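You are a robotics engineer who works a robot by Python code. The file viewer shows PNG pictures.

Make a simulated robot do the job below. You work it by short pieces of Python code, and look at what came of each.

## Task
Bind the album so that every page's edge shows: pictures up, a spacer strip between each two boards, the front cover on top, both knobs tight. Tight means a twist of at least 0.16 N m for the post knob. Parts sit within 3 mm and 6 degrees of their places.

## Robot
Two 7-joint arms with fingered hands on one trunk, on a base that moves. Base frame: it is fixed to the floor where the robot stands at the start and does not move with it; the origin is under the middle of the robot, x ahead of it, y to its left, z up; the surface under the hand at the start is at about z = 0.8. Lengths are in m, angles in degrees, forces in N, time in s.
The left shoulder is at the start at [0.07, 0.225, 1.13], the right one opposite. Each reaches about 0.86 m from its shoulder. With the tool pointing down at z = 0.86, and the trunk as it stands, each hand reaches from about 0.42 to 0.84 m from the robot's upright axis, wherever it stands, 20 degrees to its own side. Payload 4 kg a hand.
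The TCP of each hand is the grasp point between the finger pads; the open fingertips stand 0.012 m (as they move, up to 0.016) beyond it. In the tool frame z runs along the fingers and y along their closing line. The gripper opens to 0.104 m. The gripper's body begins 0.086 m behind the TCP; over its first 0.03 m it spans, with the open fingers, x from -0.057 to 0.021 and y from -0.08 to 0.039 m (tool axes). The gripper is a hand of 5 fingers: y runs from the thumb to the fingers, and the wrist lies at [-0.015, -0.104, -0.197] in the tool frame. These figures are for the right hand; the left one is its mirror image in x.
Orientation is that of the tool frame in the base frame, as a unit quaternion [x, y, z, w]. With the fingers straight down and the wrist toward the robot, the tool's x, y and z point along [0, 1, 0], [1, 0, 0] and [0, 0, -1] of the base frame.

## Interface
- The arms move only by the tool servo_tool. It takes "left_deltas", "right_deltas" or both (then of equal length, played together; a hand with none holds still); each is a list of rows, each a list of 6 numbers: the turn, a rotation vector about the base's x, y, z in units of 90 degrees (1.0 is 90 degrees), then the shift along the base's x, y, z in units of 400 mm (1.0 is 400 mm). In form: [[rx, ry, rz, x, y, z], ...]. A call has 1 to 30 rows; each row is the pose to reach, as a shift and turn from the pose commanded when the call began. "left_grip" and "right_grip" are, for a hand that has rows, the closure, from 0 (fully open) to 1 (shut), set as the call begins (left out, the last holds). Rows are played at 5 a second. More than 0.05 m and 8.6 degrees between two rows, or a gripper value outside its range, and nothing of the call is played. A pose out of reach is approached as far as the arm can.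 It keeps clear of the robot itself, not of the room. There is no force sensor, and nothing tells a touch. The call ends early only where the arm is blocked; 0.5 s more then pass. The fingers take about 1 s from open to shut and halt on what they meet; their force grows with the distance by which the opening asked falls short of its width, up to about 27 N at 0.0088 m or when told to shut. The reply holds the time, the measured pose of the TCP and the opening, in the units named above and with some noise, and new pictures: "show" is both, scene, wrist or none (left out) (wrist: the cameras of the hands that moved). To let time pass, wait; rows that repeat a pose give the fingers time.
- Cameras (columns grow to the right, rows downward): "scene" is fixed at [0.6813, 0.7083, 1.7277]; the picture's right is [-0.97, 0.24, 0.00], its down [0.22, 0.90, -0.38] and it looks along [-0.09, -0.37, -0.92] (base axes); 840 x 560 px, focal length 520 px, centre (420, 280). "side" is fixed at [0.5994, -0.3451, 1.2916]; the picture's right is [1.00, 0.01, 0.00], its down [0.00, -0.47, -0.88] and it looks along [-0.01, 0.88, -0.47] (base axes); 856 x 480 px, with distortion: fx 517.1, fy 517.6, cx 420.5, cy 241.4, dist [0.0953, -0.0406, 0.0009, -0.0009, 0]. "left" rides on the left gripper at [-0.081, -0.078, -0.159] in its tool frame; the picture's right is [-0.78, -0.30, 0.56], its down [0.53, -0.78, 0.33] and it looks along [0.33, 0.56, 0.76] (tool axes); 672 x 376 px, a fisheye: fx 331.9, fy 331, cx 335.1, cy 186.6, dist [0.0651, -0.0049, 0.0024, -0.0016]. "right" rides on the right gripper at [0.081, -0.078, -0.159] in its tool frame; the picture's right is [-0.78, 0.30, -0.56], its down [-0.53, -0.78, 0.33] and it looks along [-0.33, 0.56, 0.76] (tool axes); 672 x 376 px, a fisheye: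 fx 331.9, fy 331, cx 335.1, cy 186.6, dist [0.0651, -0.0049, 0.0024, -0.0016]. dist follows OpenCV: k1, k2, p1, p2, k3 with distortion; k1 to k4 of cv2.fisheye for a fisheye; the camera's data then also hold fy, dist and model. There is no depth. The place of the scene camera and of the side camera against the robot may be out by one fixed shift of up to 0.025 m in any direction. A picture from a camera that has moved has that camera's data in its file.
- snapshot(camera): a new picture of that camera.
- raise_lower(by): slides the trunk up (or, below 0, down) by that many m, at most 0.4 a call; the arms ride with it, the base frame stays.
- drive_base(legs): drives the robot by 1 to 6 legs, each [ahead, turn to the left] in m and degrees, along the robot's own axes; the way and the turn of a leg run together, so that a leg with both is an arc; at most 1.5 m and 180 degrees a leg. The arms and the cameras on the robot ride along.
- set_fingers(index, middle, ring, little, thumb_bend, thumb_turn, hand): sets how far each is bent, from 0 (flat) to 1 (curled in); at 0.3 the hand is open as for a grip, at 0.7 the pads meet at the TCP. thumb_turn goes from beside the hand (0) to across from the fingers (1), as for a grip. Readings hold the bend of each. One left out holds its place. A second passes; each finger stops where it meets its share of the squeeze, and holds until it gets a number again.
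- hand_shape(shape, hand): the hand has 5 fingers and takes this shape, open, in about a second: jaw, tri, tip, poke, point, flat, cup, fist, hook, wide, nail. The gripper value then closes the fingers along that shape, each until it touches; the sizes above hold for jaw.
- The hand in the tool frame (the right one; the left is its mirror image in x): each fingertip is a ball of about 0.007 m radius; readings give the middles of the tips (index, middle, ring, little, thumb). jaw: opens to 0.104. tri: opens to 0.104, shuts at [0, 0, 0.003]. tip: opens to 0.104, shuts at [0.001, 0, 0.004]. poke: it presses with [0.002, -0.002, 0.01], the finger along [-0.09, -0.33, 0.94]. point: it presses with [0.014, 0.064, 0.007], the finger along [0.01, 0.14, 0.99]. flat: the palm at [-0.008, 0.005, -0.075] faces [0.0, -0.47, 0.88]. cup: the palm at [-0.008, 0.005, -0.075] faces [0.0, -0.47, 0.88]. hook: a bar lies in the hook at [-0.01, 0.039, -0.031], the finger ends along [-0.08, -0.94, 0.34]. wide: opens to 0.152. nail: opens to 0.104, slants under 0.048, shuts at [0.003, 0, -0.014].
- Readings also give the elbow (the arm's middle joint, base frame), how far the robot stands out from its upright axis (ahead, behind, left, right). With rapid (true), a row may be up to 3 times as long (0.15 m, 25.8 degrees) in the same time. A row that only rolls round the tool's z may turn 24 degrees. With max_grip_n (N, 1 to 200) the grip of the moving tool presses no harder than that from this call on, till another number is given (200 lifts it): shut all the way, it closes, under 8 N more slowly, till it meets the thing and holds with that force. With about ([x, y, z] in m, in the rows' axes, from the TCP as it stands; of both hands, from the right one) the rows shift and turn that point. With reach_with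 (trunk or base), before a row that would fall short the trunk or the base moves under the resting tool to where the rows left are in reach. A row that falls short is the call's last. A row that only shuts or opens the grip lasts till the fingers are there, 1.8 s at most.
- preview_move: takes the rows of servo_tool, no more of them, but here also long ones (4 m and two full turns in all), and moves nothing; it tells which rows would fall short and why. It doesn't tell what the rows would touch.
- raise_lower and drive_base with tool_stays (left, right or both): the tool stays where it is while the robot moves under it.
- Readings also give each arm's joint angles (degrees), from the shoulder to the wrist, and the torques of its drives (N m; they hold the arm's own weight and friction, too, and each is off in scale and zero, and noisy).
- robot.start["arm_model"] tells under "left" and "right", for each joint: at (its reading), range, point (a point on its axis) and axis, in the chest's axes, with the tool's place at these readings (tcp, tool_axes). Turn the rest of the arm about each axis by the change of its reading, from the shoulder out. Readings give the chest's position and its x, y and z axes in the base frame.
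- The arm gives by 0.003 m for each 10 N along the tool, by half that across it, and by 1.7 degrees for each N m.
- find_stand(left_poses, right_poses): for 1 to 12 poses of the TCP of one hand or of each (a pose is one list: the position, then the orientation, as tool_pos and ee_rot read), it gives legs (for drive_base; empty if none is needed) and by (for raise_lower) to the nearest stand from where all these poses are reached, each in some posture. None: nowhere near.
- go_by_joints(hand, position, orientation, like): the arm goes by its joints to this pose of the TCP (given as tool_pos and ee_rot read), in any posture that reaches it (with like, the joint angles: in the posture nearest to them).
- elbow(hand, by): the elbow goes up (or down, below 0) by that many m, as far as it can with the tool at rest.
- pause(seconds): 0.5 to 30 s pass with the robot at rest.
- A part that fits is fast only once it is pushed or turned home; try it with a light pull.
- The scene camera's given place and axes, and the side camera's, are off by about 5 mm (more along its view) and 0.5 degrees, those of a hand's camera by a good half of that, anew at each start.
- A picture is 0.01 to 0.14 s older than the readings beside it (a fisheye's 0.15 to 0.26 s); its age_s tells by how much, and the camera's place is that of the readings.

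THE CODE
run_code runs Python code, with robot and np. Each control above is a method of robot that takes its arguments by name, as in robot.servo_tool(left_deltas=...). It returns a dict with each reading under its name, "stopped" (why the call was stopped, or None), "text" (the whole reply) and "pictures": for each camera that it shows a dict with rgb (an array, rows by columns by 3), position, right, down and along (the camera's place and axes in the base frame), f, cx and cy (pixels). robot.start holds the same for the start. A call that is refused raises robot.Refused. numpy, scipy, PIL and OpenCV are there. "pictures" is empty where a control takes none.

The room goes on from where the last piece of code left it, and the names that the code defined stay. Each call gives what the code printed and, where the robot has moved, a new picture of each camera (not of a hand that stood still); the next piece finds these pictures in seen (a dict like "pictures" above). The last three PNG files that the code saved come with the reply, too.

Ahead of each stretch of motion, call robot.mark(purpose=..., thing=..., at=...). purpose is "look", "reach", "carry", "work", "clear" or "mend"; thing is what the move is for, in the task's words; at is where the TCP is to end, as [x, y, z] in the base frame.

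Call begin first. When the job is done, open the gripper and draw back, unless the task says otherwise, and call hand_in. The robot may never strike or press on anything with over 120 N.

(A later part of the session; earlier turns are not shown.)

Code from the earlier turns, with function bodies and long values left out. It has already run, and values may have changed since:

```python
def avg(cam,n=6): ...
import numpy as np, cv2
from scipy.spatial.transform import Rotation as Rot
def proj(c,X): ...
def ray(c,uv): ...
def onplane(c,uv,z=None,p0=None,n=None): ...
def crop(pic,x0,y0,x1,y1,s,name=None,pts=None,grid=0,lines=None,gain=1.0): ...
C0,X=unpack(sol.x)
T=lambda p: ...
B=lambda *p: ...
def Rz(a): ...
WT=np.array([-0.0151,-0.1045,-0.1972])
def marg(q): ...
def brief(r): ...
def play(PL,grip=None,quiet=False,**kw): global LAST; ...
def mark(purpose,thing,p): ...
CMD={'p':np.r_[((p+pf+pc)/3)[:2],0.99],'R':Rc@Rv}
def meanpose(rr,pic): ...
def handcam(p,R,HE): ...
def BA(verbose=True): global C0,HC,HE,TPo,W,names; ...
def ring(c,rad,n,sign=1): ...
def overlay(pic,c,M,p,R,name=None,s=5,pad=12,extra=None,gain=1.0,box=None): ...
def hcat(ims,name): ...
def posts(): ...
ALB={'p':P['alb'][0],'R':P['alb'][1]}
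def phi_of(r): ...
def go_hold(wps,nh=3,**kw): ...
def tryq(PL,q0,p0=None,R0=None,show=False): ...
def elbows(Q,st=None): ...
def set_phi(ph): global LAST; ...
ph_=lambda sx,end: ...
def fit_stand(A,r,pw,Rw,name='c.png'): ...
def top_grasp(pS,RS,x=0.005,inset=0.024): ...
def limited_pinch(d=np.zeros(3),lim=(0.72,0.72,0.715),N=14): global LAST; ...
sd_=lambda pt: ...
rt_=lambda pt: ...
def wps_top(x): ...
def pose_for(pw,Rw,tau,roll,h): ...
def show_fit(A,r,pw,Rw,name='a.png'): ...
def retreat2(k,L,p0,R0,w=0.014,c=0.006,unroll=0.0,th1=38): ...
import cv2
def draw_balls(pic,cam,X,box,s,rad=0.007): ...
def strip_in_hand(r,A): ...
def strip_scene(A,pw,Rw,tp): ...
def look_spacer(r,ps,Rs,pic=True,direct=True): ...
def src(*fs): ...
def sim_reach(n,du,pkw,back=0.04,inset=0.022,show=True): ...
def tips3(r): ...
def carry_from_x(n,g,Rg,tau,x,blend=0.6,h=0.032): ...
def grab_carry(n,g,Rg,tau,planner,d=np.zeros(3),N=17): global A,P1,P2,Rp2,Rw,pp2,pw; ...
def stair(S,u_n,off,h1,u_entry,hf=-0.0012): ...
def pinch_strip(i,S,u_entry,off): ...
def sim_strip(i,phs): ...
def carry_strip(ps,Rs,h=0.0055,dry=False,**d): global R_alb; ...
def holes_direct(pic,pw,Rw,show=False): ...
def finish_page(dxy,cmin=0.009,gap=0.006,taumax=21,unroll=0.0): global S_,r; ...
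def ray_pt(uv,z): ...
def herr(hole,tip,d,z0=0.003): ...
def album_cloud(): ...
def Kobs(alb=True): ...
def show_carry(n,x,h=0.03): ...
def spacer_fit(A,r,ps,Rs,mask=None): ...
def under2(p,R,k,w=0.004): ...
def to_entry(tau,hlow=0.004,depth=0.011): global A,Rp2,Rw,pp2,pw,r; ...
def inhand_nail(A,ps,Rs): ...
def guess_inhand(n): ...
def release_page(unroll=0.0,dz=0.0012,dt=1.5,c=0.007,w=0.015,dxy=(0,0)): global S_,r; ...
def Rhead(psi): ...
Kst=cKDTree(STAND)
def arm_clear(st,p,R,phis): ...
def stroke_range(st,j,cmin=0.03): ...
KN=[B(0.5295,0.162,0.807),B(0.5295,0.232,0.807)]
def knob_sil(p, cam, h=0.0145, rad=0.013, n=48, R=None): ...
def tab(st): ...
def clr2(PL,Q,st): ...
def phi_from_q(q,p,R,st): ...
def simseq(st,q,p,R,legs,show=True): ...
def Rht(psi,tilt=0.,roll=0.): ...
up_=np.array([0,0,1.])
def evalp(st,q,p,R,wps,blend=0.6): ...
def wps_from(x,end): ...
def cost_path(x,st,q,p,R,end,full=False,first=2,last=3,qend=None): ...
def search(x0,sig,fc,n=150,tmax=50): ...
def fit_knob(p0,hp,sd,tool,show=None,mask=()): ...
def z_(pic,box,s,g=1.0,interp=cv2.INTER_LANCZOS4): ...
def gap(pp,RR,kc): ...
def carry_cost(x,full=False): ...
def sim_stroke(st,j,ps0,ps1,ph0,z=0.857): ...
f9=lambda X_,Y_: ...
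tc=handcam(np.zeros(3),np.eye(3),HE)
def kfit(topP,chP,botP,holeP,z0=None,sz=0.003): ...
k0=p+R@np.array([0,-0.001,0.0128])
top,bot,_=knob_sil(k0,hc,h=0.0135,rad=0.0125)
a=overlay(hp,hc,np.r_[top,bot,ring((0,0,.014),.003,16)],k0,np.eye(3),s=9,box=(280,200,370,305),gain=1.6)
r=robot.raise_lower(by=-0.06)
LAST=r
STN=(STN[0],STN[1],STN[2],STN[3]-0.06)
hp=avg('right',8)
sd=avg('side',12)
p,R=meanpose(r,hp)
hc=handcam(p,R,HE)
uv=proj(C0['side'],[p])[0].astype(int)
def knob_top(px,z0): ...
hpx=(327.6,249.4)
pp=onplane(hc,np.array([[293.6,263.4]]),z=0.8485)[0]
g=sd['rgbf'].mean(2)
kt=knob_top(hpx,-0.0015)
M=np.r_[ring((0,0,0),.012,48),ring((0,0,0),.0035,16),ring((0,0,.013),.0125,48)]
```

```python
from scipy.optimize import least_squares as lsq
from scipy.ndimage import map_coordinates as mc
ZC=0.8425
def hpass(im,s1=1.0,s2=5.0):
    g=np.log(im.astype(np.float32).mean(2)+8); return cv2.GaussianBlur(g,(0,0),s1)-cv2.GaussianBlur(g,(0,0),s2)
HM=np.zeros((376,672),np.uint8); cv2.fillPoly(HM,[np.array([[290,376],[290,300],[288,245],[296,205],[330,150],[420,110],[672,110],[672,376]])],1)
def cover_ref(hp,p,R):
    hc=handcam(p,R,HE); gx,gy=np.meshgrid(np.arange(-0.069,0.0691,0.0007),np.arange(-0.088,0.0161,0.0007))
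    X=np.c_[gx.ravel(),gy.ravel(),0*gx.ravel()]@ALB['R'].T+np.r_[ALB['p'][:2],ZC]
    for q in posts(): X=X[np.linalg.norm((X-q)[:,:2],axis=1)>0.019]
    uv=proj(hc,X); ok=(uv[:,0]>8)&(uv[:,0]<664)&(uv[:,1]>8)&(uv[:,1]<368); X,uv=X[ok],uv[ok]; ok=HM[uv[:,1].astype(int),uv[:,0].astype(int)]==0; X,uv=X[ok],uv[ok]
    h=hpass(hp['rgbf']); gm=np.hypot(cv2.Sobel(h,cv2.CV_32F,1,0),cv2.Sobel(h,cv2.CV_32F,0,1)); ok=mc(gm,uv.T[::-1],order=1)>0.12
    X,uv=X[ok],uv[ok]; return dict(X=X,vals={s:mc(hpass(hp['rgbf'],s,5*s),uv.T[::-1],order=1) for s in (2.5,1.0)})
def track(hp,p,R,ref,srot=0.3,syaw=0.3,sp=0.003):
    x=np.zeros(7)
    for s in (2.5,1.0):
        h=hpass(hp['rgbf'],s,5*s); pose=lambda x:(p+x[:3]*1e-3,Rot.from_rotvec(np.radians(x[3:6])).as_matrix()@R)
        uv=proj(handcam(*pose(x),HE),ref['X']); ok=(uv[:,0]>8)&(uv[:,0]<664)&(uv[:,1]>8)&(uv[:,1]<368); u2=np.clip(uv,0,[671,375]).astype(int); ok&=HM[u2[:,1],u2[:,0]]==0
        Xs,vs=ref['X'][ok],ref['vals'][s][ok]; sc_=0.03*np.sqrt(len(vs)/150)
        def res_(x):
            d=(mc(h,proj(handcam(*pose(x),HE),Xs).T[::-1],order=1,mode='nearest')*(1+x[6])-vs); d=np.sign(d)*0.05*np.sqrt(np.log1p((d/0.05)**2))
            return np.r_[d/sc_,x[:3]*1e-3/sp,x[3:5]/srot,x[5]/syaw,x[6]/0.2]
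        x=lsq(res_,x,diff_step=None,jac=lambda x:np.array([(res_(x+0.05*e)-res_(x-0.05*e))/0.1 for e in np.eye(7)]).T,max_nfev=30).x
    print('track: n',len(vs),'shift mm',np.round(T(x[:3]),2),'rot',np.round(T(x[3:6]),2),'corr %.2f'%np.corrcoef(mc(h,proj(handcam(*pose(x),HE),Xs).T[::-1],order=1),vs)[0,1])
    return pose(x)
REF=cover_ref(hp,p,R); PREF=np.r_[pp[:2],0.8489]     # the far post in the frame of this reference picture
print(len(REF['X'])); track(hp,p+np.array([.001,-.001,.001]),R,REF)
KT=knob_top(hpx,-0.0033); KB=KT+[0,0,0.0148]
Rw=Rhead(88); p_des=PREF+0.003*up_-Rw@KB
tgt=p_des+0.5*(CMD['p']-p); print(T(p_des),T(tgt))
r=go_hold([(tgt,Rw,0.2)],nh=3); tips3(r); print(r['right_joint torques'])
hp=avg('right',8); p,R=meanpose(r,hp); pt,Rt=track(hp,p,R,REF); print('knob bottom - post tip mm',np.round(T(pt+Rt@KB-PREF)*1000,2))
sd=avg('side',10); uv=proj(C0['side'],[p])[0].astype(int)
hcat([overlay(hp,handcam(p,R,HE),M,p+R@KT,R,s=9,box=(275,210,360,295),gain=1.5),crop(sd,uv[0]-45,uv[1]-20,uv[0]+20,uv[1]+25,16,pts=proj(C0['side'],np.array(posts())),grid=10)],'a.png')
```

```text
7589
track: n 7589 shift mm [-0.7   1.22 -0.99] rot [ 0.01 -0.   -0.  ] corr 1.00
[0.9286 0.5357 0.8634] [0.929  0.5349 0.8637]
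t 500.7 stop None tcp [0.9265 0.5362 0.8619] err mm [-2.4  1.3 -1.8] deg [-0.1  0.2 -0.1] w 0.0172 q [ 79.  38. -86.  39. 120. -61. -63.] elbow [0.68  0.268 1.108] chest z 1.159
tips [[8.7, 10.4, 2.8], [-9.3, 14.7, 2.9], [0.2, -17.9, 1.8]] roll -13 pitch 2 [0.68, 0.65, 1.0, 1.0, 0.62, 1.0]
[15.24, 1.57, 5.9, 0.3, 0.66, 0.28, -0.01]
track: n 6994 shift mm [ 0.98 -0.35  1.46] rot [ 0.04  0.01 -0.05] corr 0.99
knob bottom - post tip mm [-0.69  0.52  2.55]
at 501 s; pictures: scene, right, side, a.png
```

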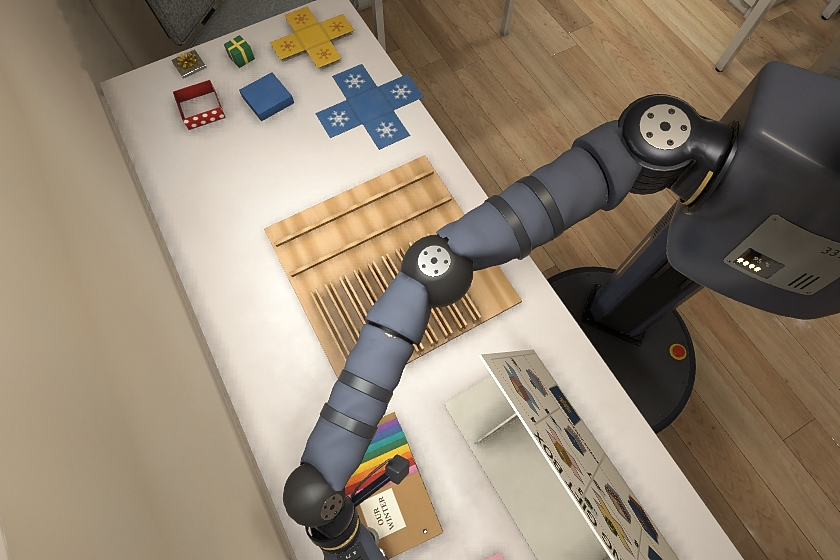

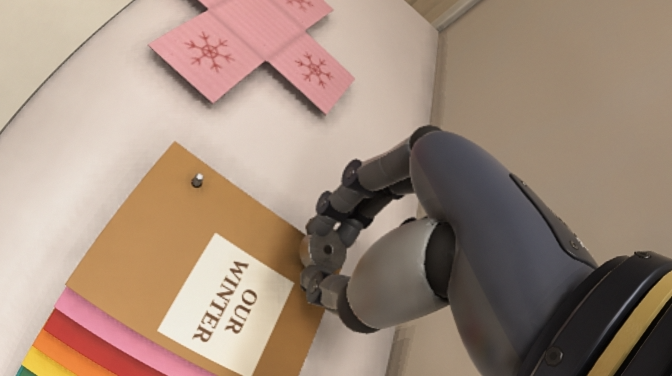

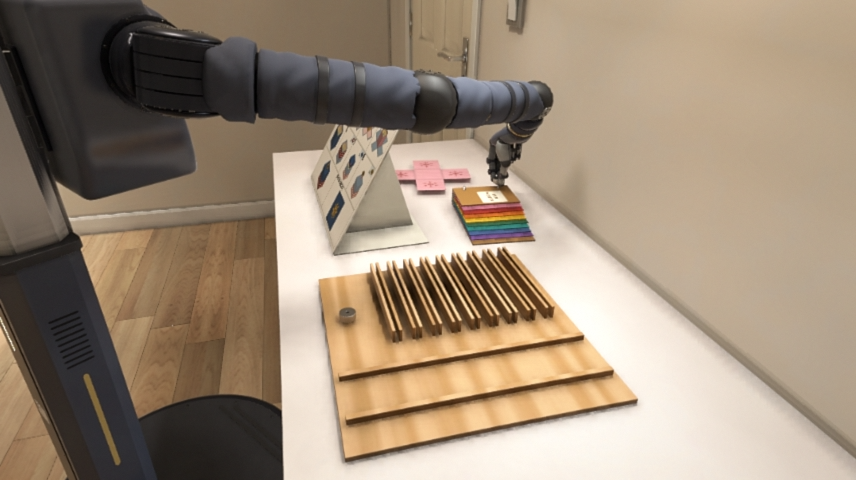

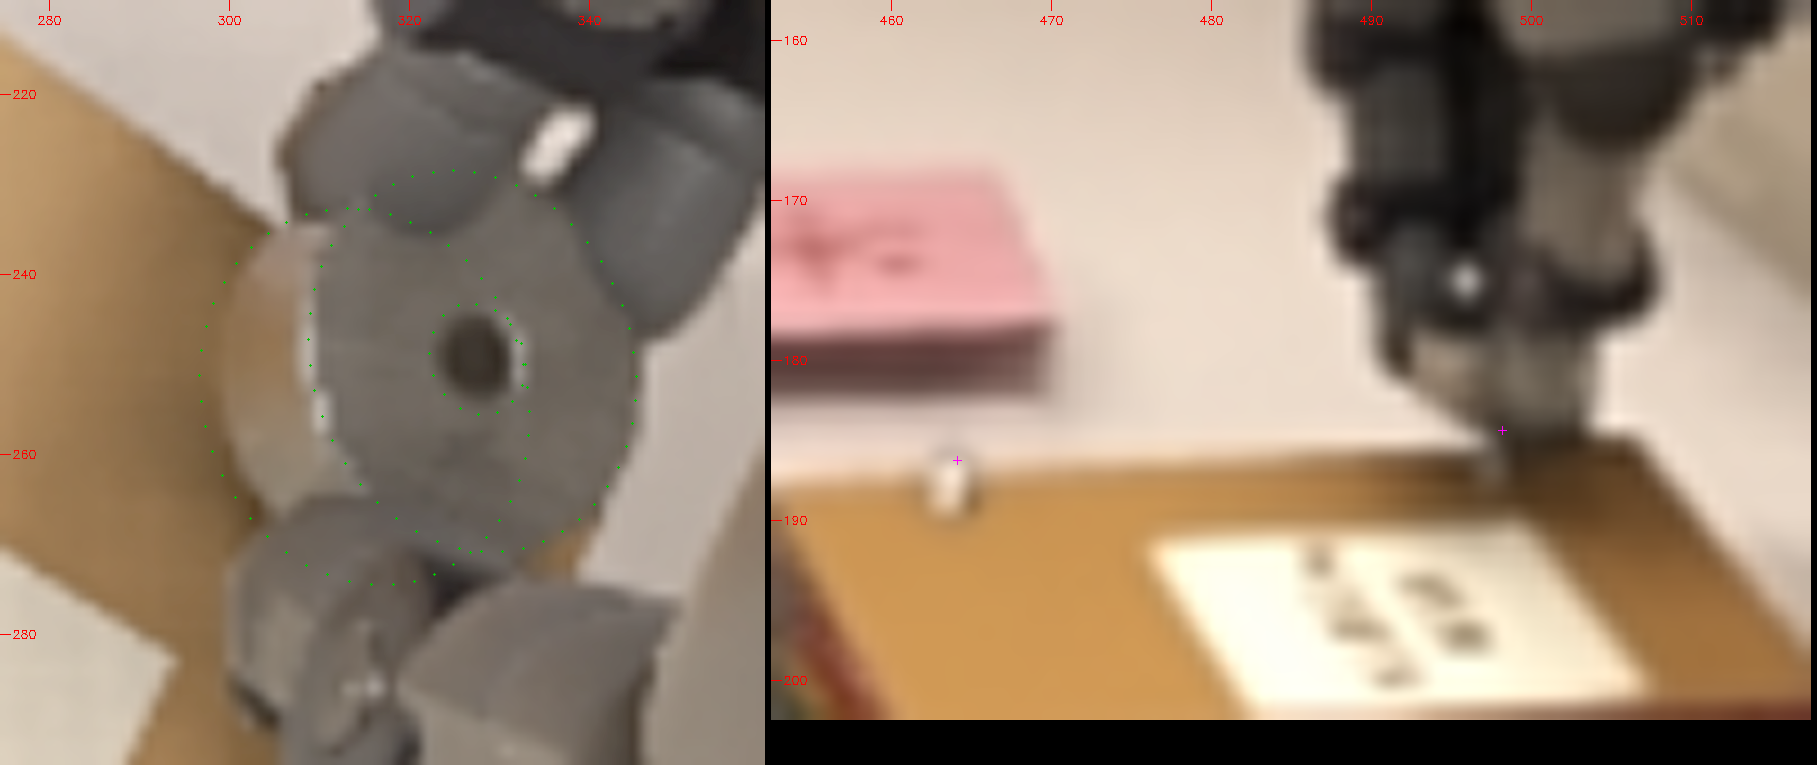

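```python
def kstate(r,n=6,pr=True):
    hp=avg('right',n); p,R=meanpose(r,hp); pt,Rt=track(hp,p,R,REF)
    if pr: print('knob bottom - post tip mm',np.round(T(pt+Rt@KB-PREF)*1000,2),'tracked-cmd',np.round(T(pt-CMD['p'])*1000,1),'tq',r['right_joint torques'])
    return hp,pt,Rt
e=pt+Rt@KB-PREF; d=np.r_[-e[:2],0]
mark('carry','first post knob',CMD['p']+d-0.006*up_)
r=go_hold([(CMD['p']+d-0.001*up_,CMD['R'],0.04),(CMD['p']+d-0.0065*up_,CMD['R'],0.04)],nh=2,blend=0.0); tips3(r)
hp,pt,Rt=kstate(r); p,R=meanpose(r,hp)
sd=avg('side',10); uv=proj(C0['side'],[p])[0].astype(int)
hcat([overlay(hp,handcam(p,R,HE),M,p+R@KT,R,s=9,box=(275,210,360,295),gain=1.5),crop(sd,455,160,520,205,16,pts=proj(C0['side'],np.array(posts())),grid=10,gain=1.3)],'a.png')
```

```text
t 502.2 stop None tcp [0.9278 0.5371 0.8608] err mm [-1.8  2.7  3.6] deg [ 0.   0.1 -0.2] w 0.0178 q [ 78.  38. -86.  38. 120. -61. -64.] elbow [0.682 0.27  1.105] chest z 1.1611
tips [[8.7, 10.4, 2.8], [-9.3, 14.7, 2.9], [0.2, -17.9, 1.8]] roll -13 pitch 2 [0.68, 0.65, 1.0, 1.0, 0.62, 1.0]
track: n 6961 shift mm [ 0.34 -0.11  0.36] rot [ 0.05  0.01 -0.01] corr 0.99
knob bottom - post tip mm [-0.04  0.48  0.74] tracked-cmd [-1.1  1.7  3.9] tq [11.75, 0.87, 3.16, 0.16, 0.13, 0.07, -0.06]
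at 503 s; pictures: scene, side, a.png
```

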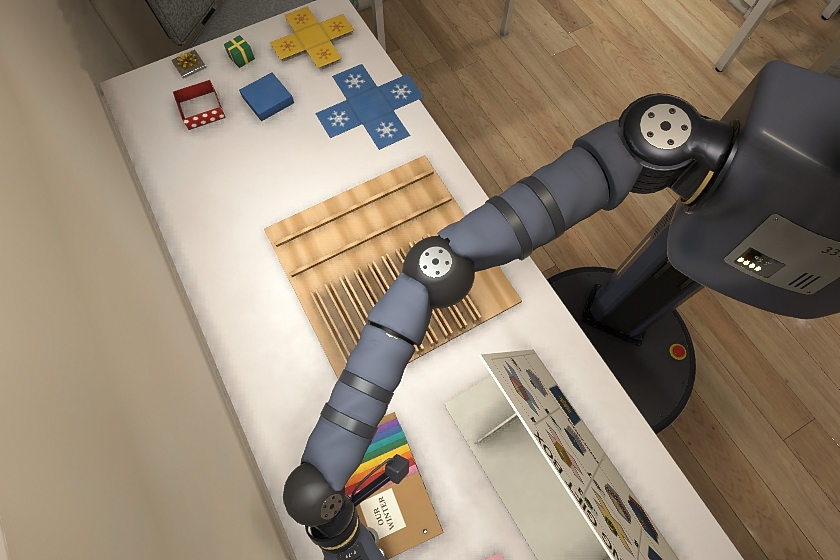

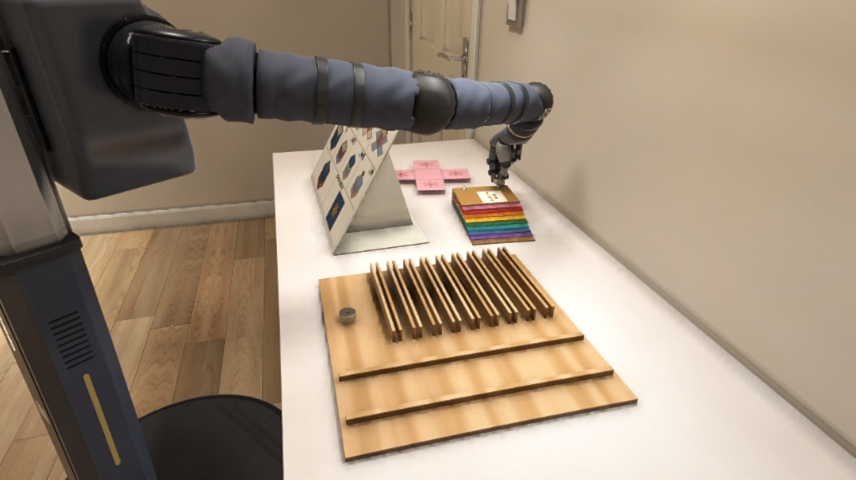

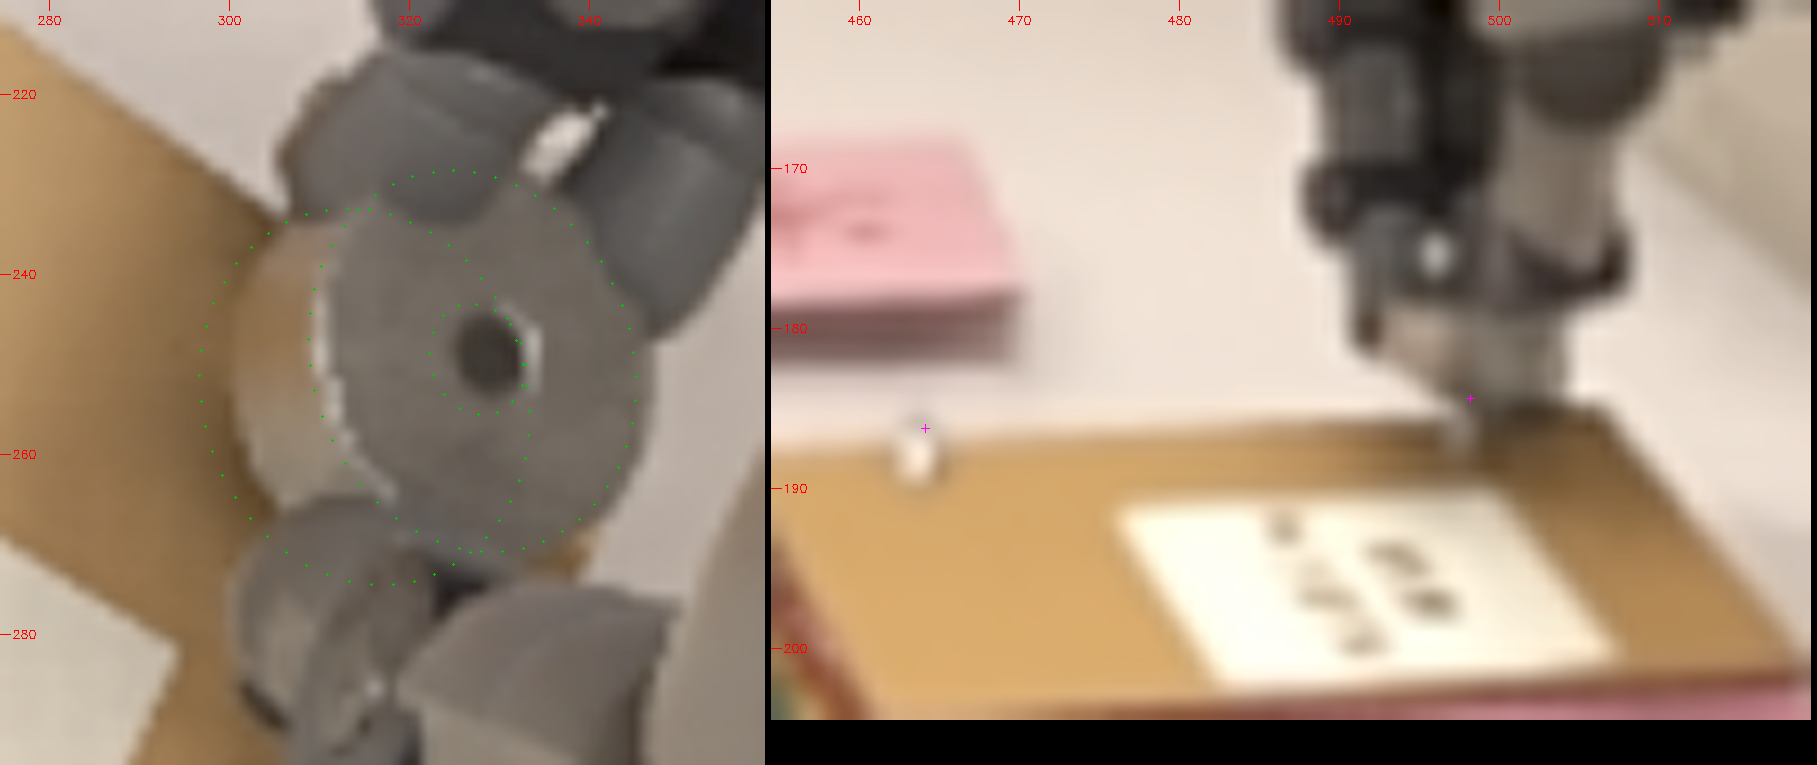

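```python
sc=avg('scene',16); sd=avg('side',24)
ims=[]
for h_ in (0.014,0.017):
    pass
g=sd['rgbf']; print('side K0'); 
def zz(pic,box,s,gain=1.0): return crop(pic,*box,s,grid=5,gain=gain)
hcat([zz(sd,(334,303,362,331),26,1.2),zz(sc,(459,239,485,267),26,1.2),zz(sd,(484,168,512,196),26,1.6)],'a.png')
for nm in ('side','scene'): print(nm,np.round(proj(C0[nm],[KN[0]+h*up_ for h in (0,0.014,0.017)]),2).tolist())
```

```text
side K0
side [[347.31, 319.51], [346.79, 312.07], [346.68, 310.46]]
scene [[470.92, 254.18], [471.63, 251.09], [471.79, 250.42]]
at 503 s; pictures: none, as the robot has not moved
```

View /workdir/runs/start0/a.png

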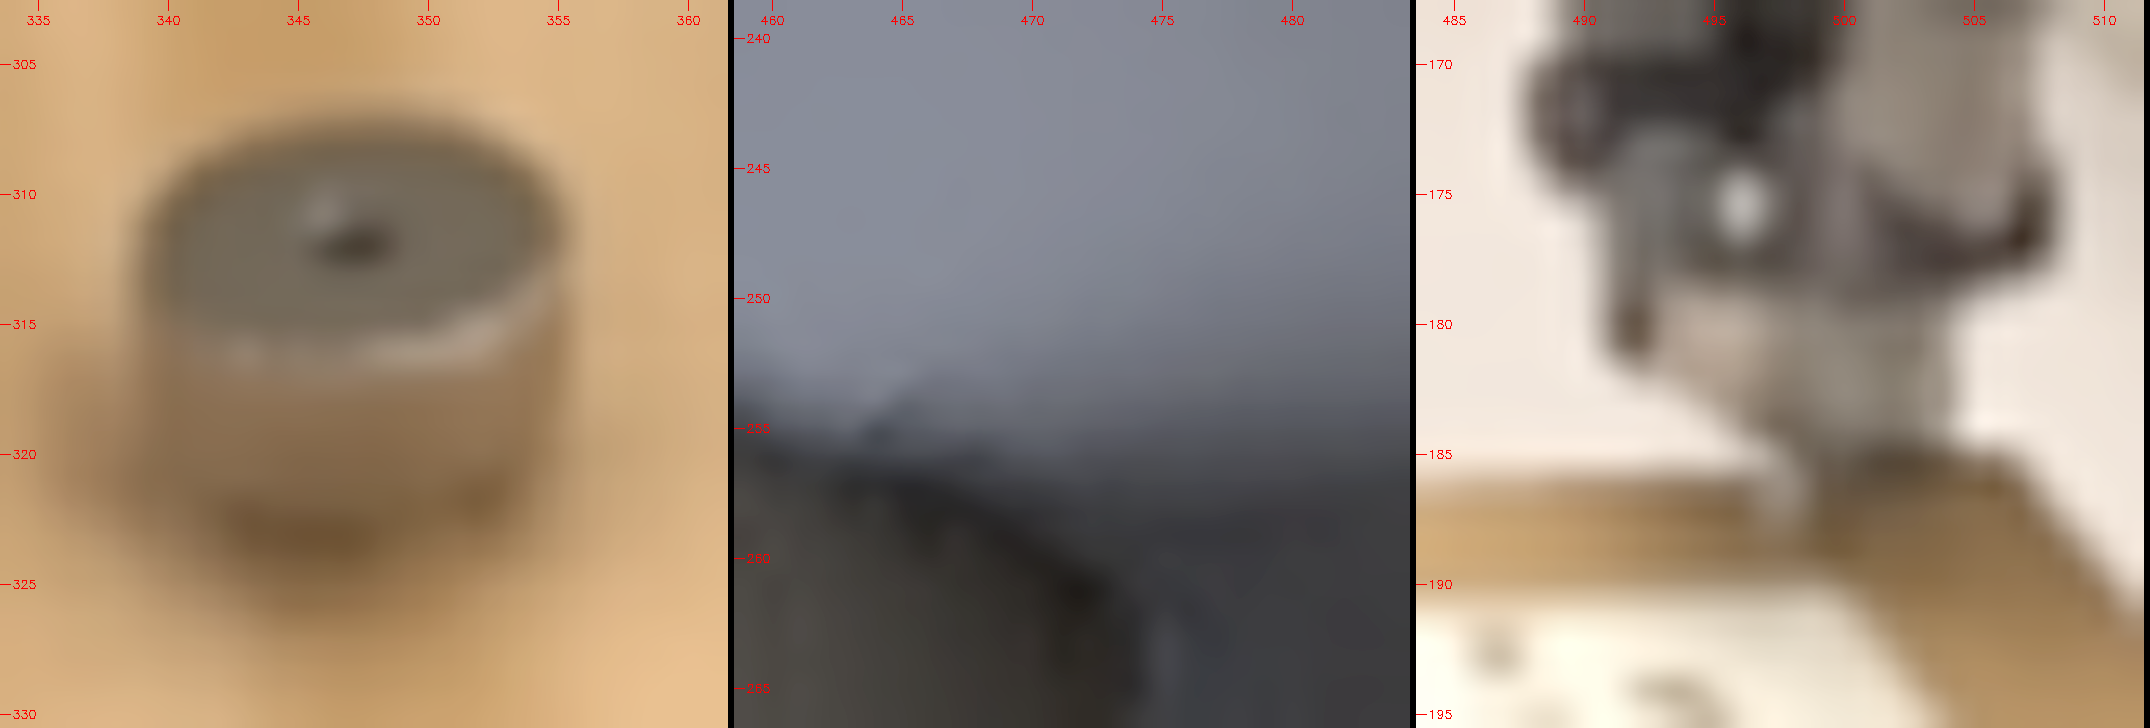

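```python
def hole_px(hp,guess=(328.5,249.2)):
    g=hp['rgbf'].mean(2); x0,y0=int(round(guess[0])),int(round(guess[1]))
    for _ in range(3):
        w=g[y0-8:y0+9,x0-8:x0+9]; yy,xx=np.mgrid[-8:9,-8:9]; rr=np.hypot(xx/0.85,yy); bg=np.median(w[(rr>6.8)&(rr<9)]); lo=np.percentile(w[rr<5],15)
        m=np.clip((bg-w)/(bg-lo+1e-6)-0.25,0,0.5)*(rr<7); cx,cy=x0+(m*xx).sum()/m.sum(),y0+(m*yy).sum()/m.sum(); x0,y0=int(round(cx)),int(round(cy))
    return np.array([cx,cy])
def knob_ray(hp,pt,Rt,guess=(328.5,249.2)):
    px=hole_px(hp,guess)+[0.45,0]; c=handcam(pt,Rt,HE); d=ray(c,np.array([px]))[0]; o=c['position']
    s=((PREF-o)[:2]@d[:2])/(d[:2]@d[:2]); X=o+s*d; n=np.array([-d[1],d[0],0])/np.hypot(d[0],d[1])
    print('hole px',np.round(px,2),'| if on the axis: top over tip %.2f mm, across %.2f mm'%((X[2]-PREF[2])*1000,(X-PREF)@n*1000),'| tcp - tip',np.round(T(pt-PREF)*1000,2)); return px
knob_ray(hp,pt,Rt)
SD0=avg('side',10)
def alb_shift(sd,ref=None,box=(462,212,540,247)):
    ref=SD0 if ref is None else ref; x0,y0,x1,y1=box; yy,xx=np.mgrid[y0:y1,x0:x1].astype(float)
    f=lambda im:[cv2.GaussianBlur(np.log(im[...,c]+8),(0,0),1.0)-cv2.GaussianBlur(np.log(im[...,c]+8),(0,0),4) for c in range(3)]
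    a,b=f(ref['rgbf'].astype(np.float32)),f(sd['rgbf'].astype(np.float32)); c=C0['side']
    zz_=np.interp(yy.ravel(),[205,243],[0.84,0.803]); d=ray(c,np.c_[xx.ravel(),yy.ravel()]); X=c['position']+d*((zz_-c['position'][2])/d[:,2])[:,None]; va=np.concatenate([k_[y0:y1,x0:x1].ravel() for k_ in a])
    def res_(x):
        uv=proj(c,(X-PREF)@Rz(x[0]).T+PREF+B(x[1]*1e-3,x[2]*1e-3,0)); return np.r_[np.concatenate([mc(k_,uv.T[::-1],order=1) for k_ in b])-va,x[1]*0.05,x[2]*0.02]
    best=min((lsq(res_,[a0,0,0],jac=lambda x:np.array([(res_(x+0.05*e)-res_(x-0.05*e))/0.1 for e in np.eye(3)]).T,max_nfev=15) for a0 in (0,-3,-8)),key=lambda s:s.cost)
    return np.round(best.x,2)
d=B(-0.0022,-0.0022,0)
mark('work','first post knob',CMD['p']+d)
r=go_hold([(CMD['p']+d,CMD['R'],0.03)],nh=2,blend=0.0); tips3(r)
hp,pt,Rt=kstate(r); knob_ray(hp,pt,Rt); p,R=meanpose(r,hp)
sd=avg('side',10); print('album yaw,du,dv',alb_shift(sd))
hcat([overlay(hp,handcam(p,R,HE),M,p+R@KT,R,s=9,box=(275,210,360,295),gain=1.5),zz(sd,(484,168,512,196),26,1.6)],'a.png')
```

```text
hole px [329.22 249.06] | if on the axis: top over tip 17.54 mm, across 0.22 mm | tcp - tip [ 1.17  0.89 12.24]
t 503.7 stop None tcp [0.9264 0.5334 0.8568] err mm [-1.1  1.2 -0.4] deg [-0.1  0.1 -0.2] w 0.0177 q [ 78.  39. -86.  40. 120. -60. -63.] elbow [0.68  0.264 1.103] chest z 1.1599
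tips [[8.7, 10.4, 2.8], [-9.3, 14.7, 2.9], [0.2, -17.9, 1.8]] roll -13 pitch 2 [0.68, 0.65, 1.0, 1.0, 0.62, 1.0]
track: n 6788 shift mm [1.6  0.97 0.87] rot [ 0.09  0.08 -0.1 ] corr 0.99
knob bottom - post tip mm [-1.33 -1.14 -2.63] tracked-cmd [-0.2  2.3  0.5] tq [13.67, 1.77, 4.68, 0.03, 0.33, 0.0, 0.0]
hole px [328.5  249.41] | if on the axis: top over tip 10.51 mm, across -0.19 mm | tcp - tip [-0.1  -0.71  8.86]
album yaw,du,dv [ 0.18 -1.19 -1.02]
at 504 s; pictures: scene, right, side, a.png
```

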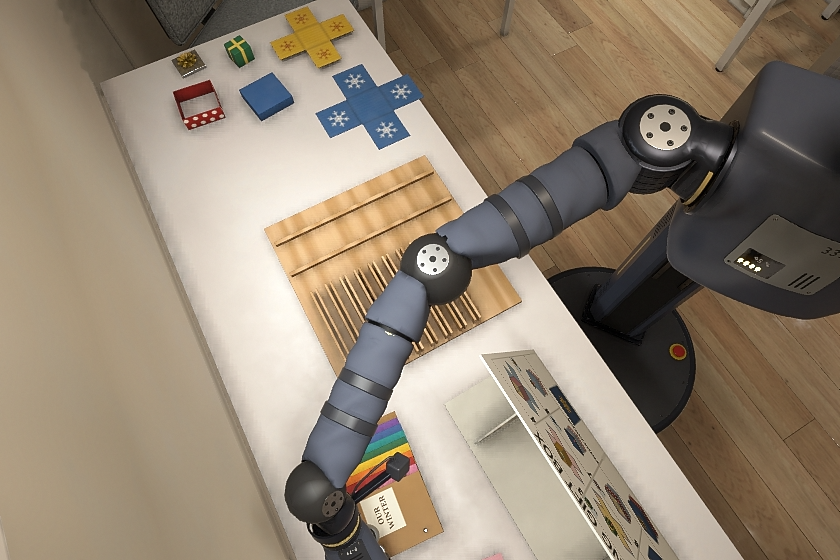

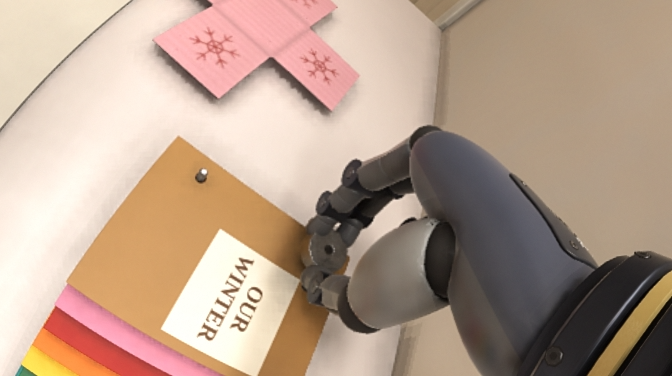

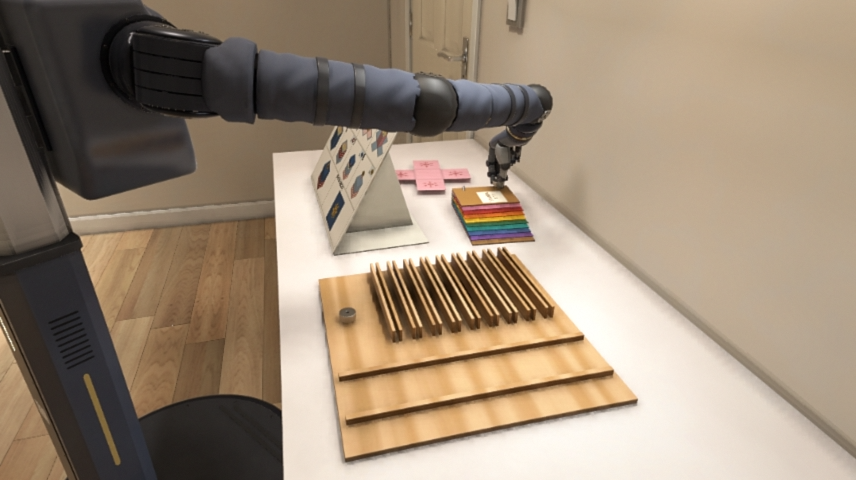

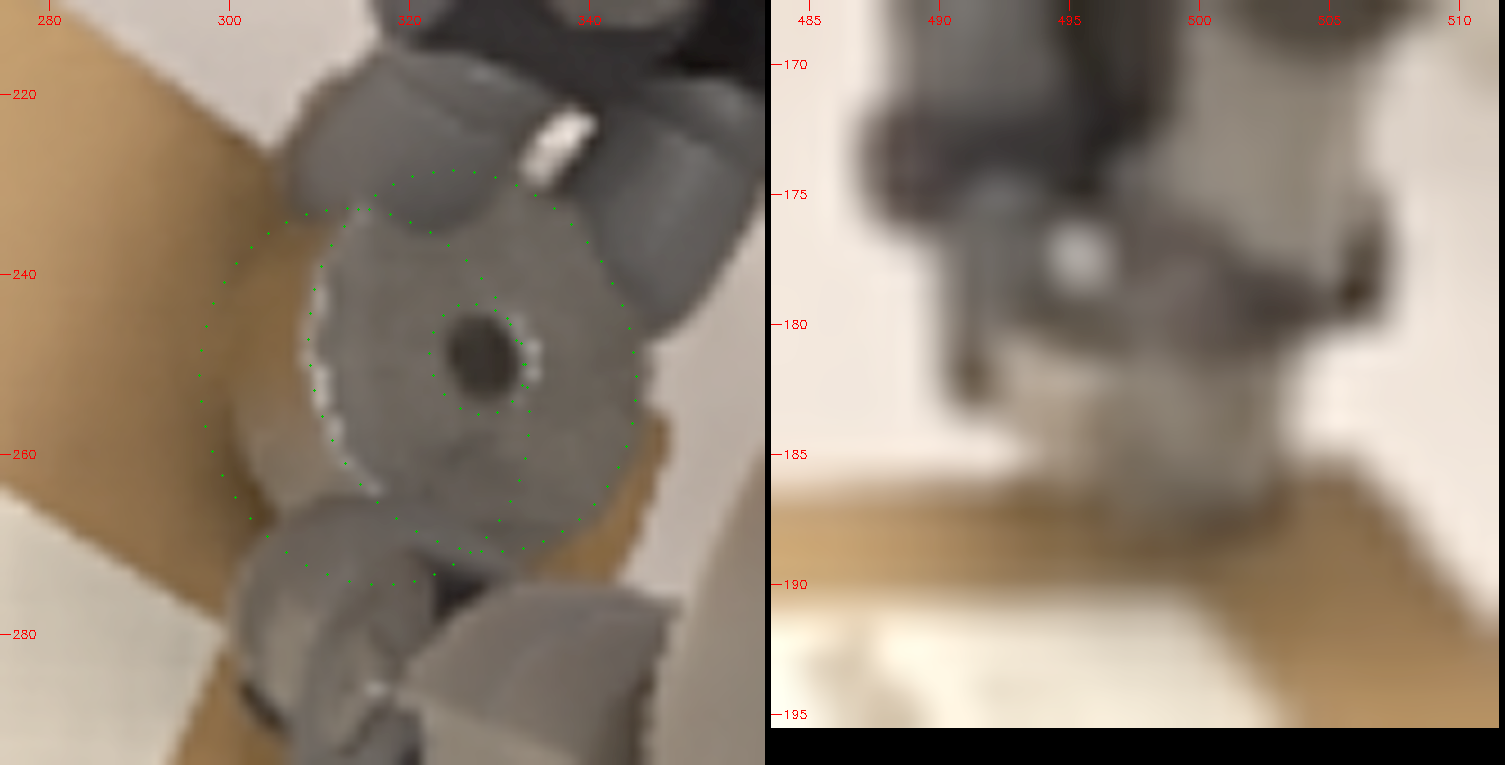

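```python
def psi_of(R): y=T(R[:,1]); return np.degrees(np.arctan2(y[1],y[0]))
def turn_PL(ax,dpsi,dz=0.0,step=7.5):
    n=max(int(np.ceil(abs(dpsi)/step)),1); s=np.arange(1,n+1)/n
    return [(ax+Rz(dpsi*a)@(CMD['p']-ax)+dz*a*up_,Rz(dpsi*a)@CMD['R']) for a in s]
def arm_gap(PL):
    out=[]
    for Q,e in tryq(PL,np.array(LAST['right_joint angles'])):
        els=elbows(Q); g=min((Kst.query(np.linspace(el,T(pp+RR@WT),14))[0]-np.linspace(.052,.042,14)).min() for (pp,RR),el in zip(PL,els)); out.append((int(g*1000),int(marg(Q).min()),np.round(Q[-1]).astype(int).tolist(),round(e,4)))
    return out
AX=CMD['p']+np.r_[-(pt-PREF)[:2],0]
print(arm_gap(turn_PL(AX,-93)))
HIST=[]
def report(r,tag='',guess=(328.5,249.4)):
    global hp,pt,Rt,sd
    sd=avg('side',4); a=alb_shift(sd); hp=avg('right',4); p,R=meanpose(r,hp)
    p2=PREF+Rz(-a[0])@(p-PREF-B(a[1]*1e-3,a[2]*1e-3,0)); pt,Rt=track(hp,p2,Rz(-a[0])@R,REF,syaw=0.6)
    px=knob_ray(hp,pt,Rt,guess); print(tag,'psi %.1f'%psi_of(R),'album',a,'tq',r['right_joint torques'],'w',r['right_grip_width'],'z over cmd %.1f'%((p-CMD['p'])[2]*1000)); HIST.append((tag,psi_of(R),a,r['right_joint torques'],px,pt.copy(),Rt.copy()))
    return a
mark('work','first post knob',CMD['p']-0.002*up_)
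r=play([(CMD['p']-0.002*up_,CMD['R'])]+[(a-0.002*up_,b) for a,b in turn_PL(AX,-20)],max_grip_n=15); tips3(r)
report(r,'k1 s1')
hcat([z_(hp,(275,210,360,295),8,1.5),zz(sd,(484,168,512,196),24,1.6)],'a.png')
```

```text
[(30, 34, [91, 38, -112, 71, 58, -63, 87], np.float64(0.0)), (30, 35, [91, 38, -112, 71, 58, -63, 87], np.float64(0.0002)), (17, 44, [80, 40, -92, 71, 48, -70, 81], np.float64(0.0001))]
t 505.2 stop None tcp [0.9242 0.5344 0.8563] err mm [-3.1  2.1  1.1] deg [ 0.3 -0.2  0. ] w 0.0165 q [ 80.  46. -92.  57. 108. -44. -30.] elbow [0.675 0.223 1.116] chest z 1.1599
tips [[9.8, 9.6, 2.9], [-10.0, 14.9, 2.3], [-1.0, -16.4, 2.4]] roll -15 pitch 0 [0.68, 0.65, 1.0, 1.0, 0.62, 1.0]
track: n 4672 shift mm [ 0.93 -0.62  0.68] rot [ 0.06 -0.18 -0.23] corr 0.96
hole px [329.69 249.5 ] | if on the axis: top over tip 10.55 mm, across -0.61 mm | tcp - tip [-0.52 -0.87  8.2 ]
k1 s1 psi 68.1 album [ 0.06 -1.03 -1.09] tq [12.19, 1.75, 5.44, 0.05, 0.1, 0.21, -0.01] w 0.0165 z over cmd 1.2
at 505 s; pictures: scene, right, side, a.png
```

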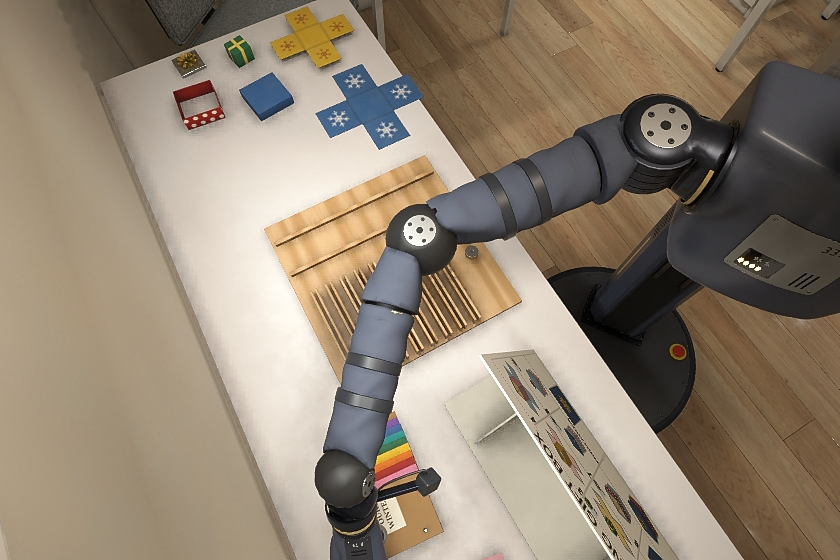

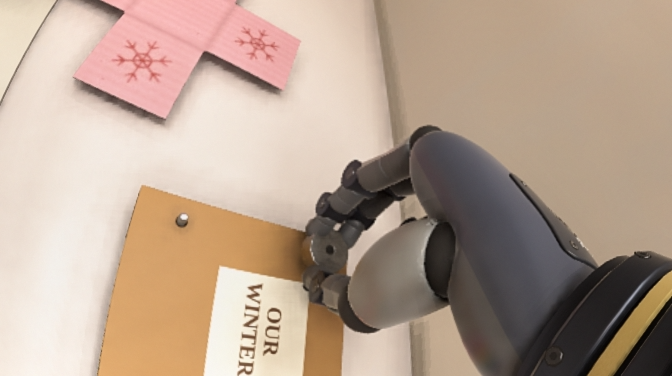

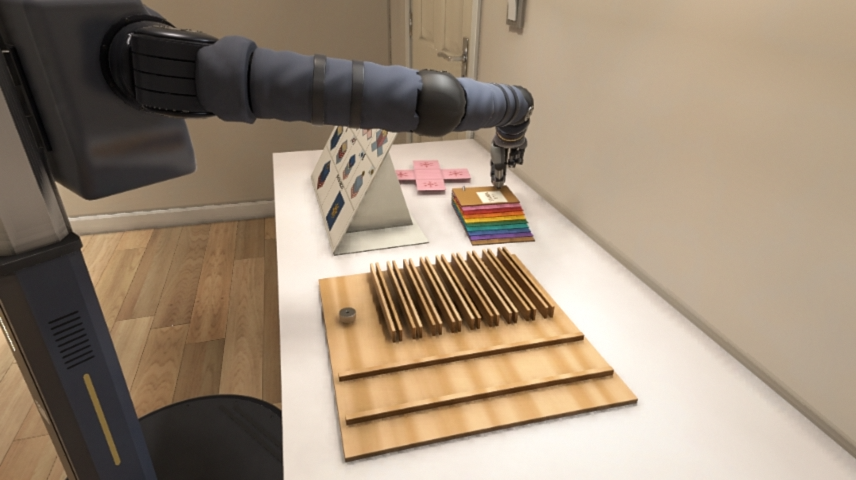

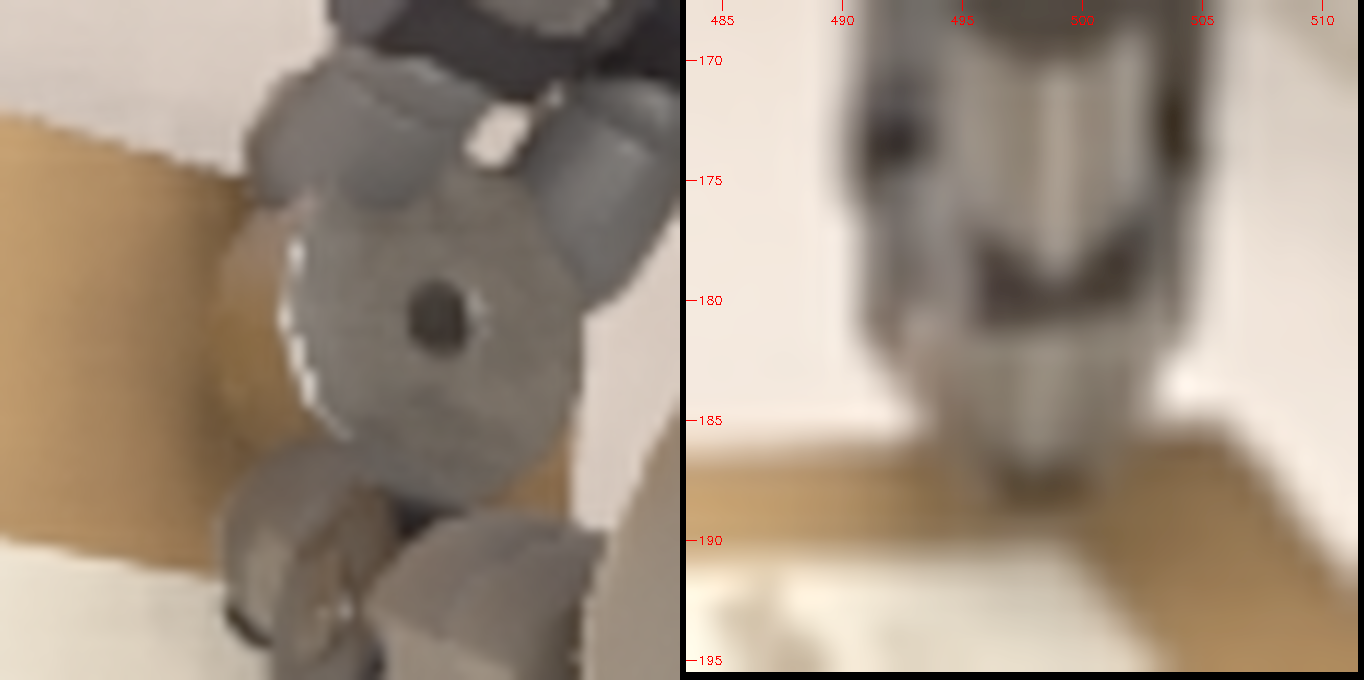

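```python
def turn(dpsi,tag,dz=0.0,**kw):
    PL=turn_PL(AX,dpsi,dz); r=play(PL,quiet=True,**kw); a=report(r,tag); return r,a
def tight(r,a,a0): return r['right_joint torques'][6]>0.10 or a[0]-a0<-1.5
mark('work','first post knob',CMD['p'])
for dps in (-34,-34):
    r,a=turn(dps,'k1 s1',dz=-0.0002)
    if tight(r,a,0.06): print('resistance'); break
brief(r); tips3(r)
hcat([z_(hp,(275,210,360,295),8,1.5),zz(sd,(484,168,512,196),24,1.6)],'a.png')
```

```text
track: n 2114 shift mm [ 2.04 -1.69 -0.75] rot [-0.11 -0.25  1.12] corr 0.74
hole px [329.49 249.34] | if on the axis: top over tip 10.00 mm, across -1.10 mm | tcp - tip [-0.03 -1.28  6.36]
k1 s1 psi 34.0 album [-0.11 -0.59 -1.31] tq [12.12, -0.53, 5.84, -1.37, -0.2, 0.05, -0.06] w 0.0161 z over cmd 1.0
track: n 541 shift mm [1.99 0.16 6.41] rot [-0.02  0.26  2.97] corr -0.64
hole px [329.39 249.97] | if on the axis: top over tip 17.37 mm, across 0.67 mm | tcp - tip [ 0.86  0.32 13.71]
k1 s1 psi 0.0 album [-0.19 -0.67 -1.54] tq [12.09, -0.34, 6.05, -1.81, -0.25, -0.05, -0.06] w 0.0161 z over cmd 1.4
t 508.3 stop None tcp [0.926  0.5341 0.8555] err mm [-0.9  1.1  0.7] deg [-0.1 -0.1  0. ] w 0.0161 q [  91.   40. -112.   72.   58.  -60.   83.] elbow [0.686 0.261 1.155] chest z 1.1601
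tips [[7.4, 10.4, 4.5], [-8.9, 14.9, 3.6], [0.6, -16.8, 2.5]] roll -15 pitch 3 [0.68, 0.65, 1.0, 1.0, 0.63, 1.0]
at 508 s; pictures: scene, right, side, a.png
```

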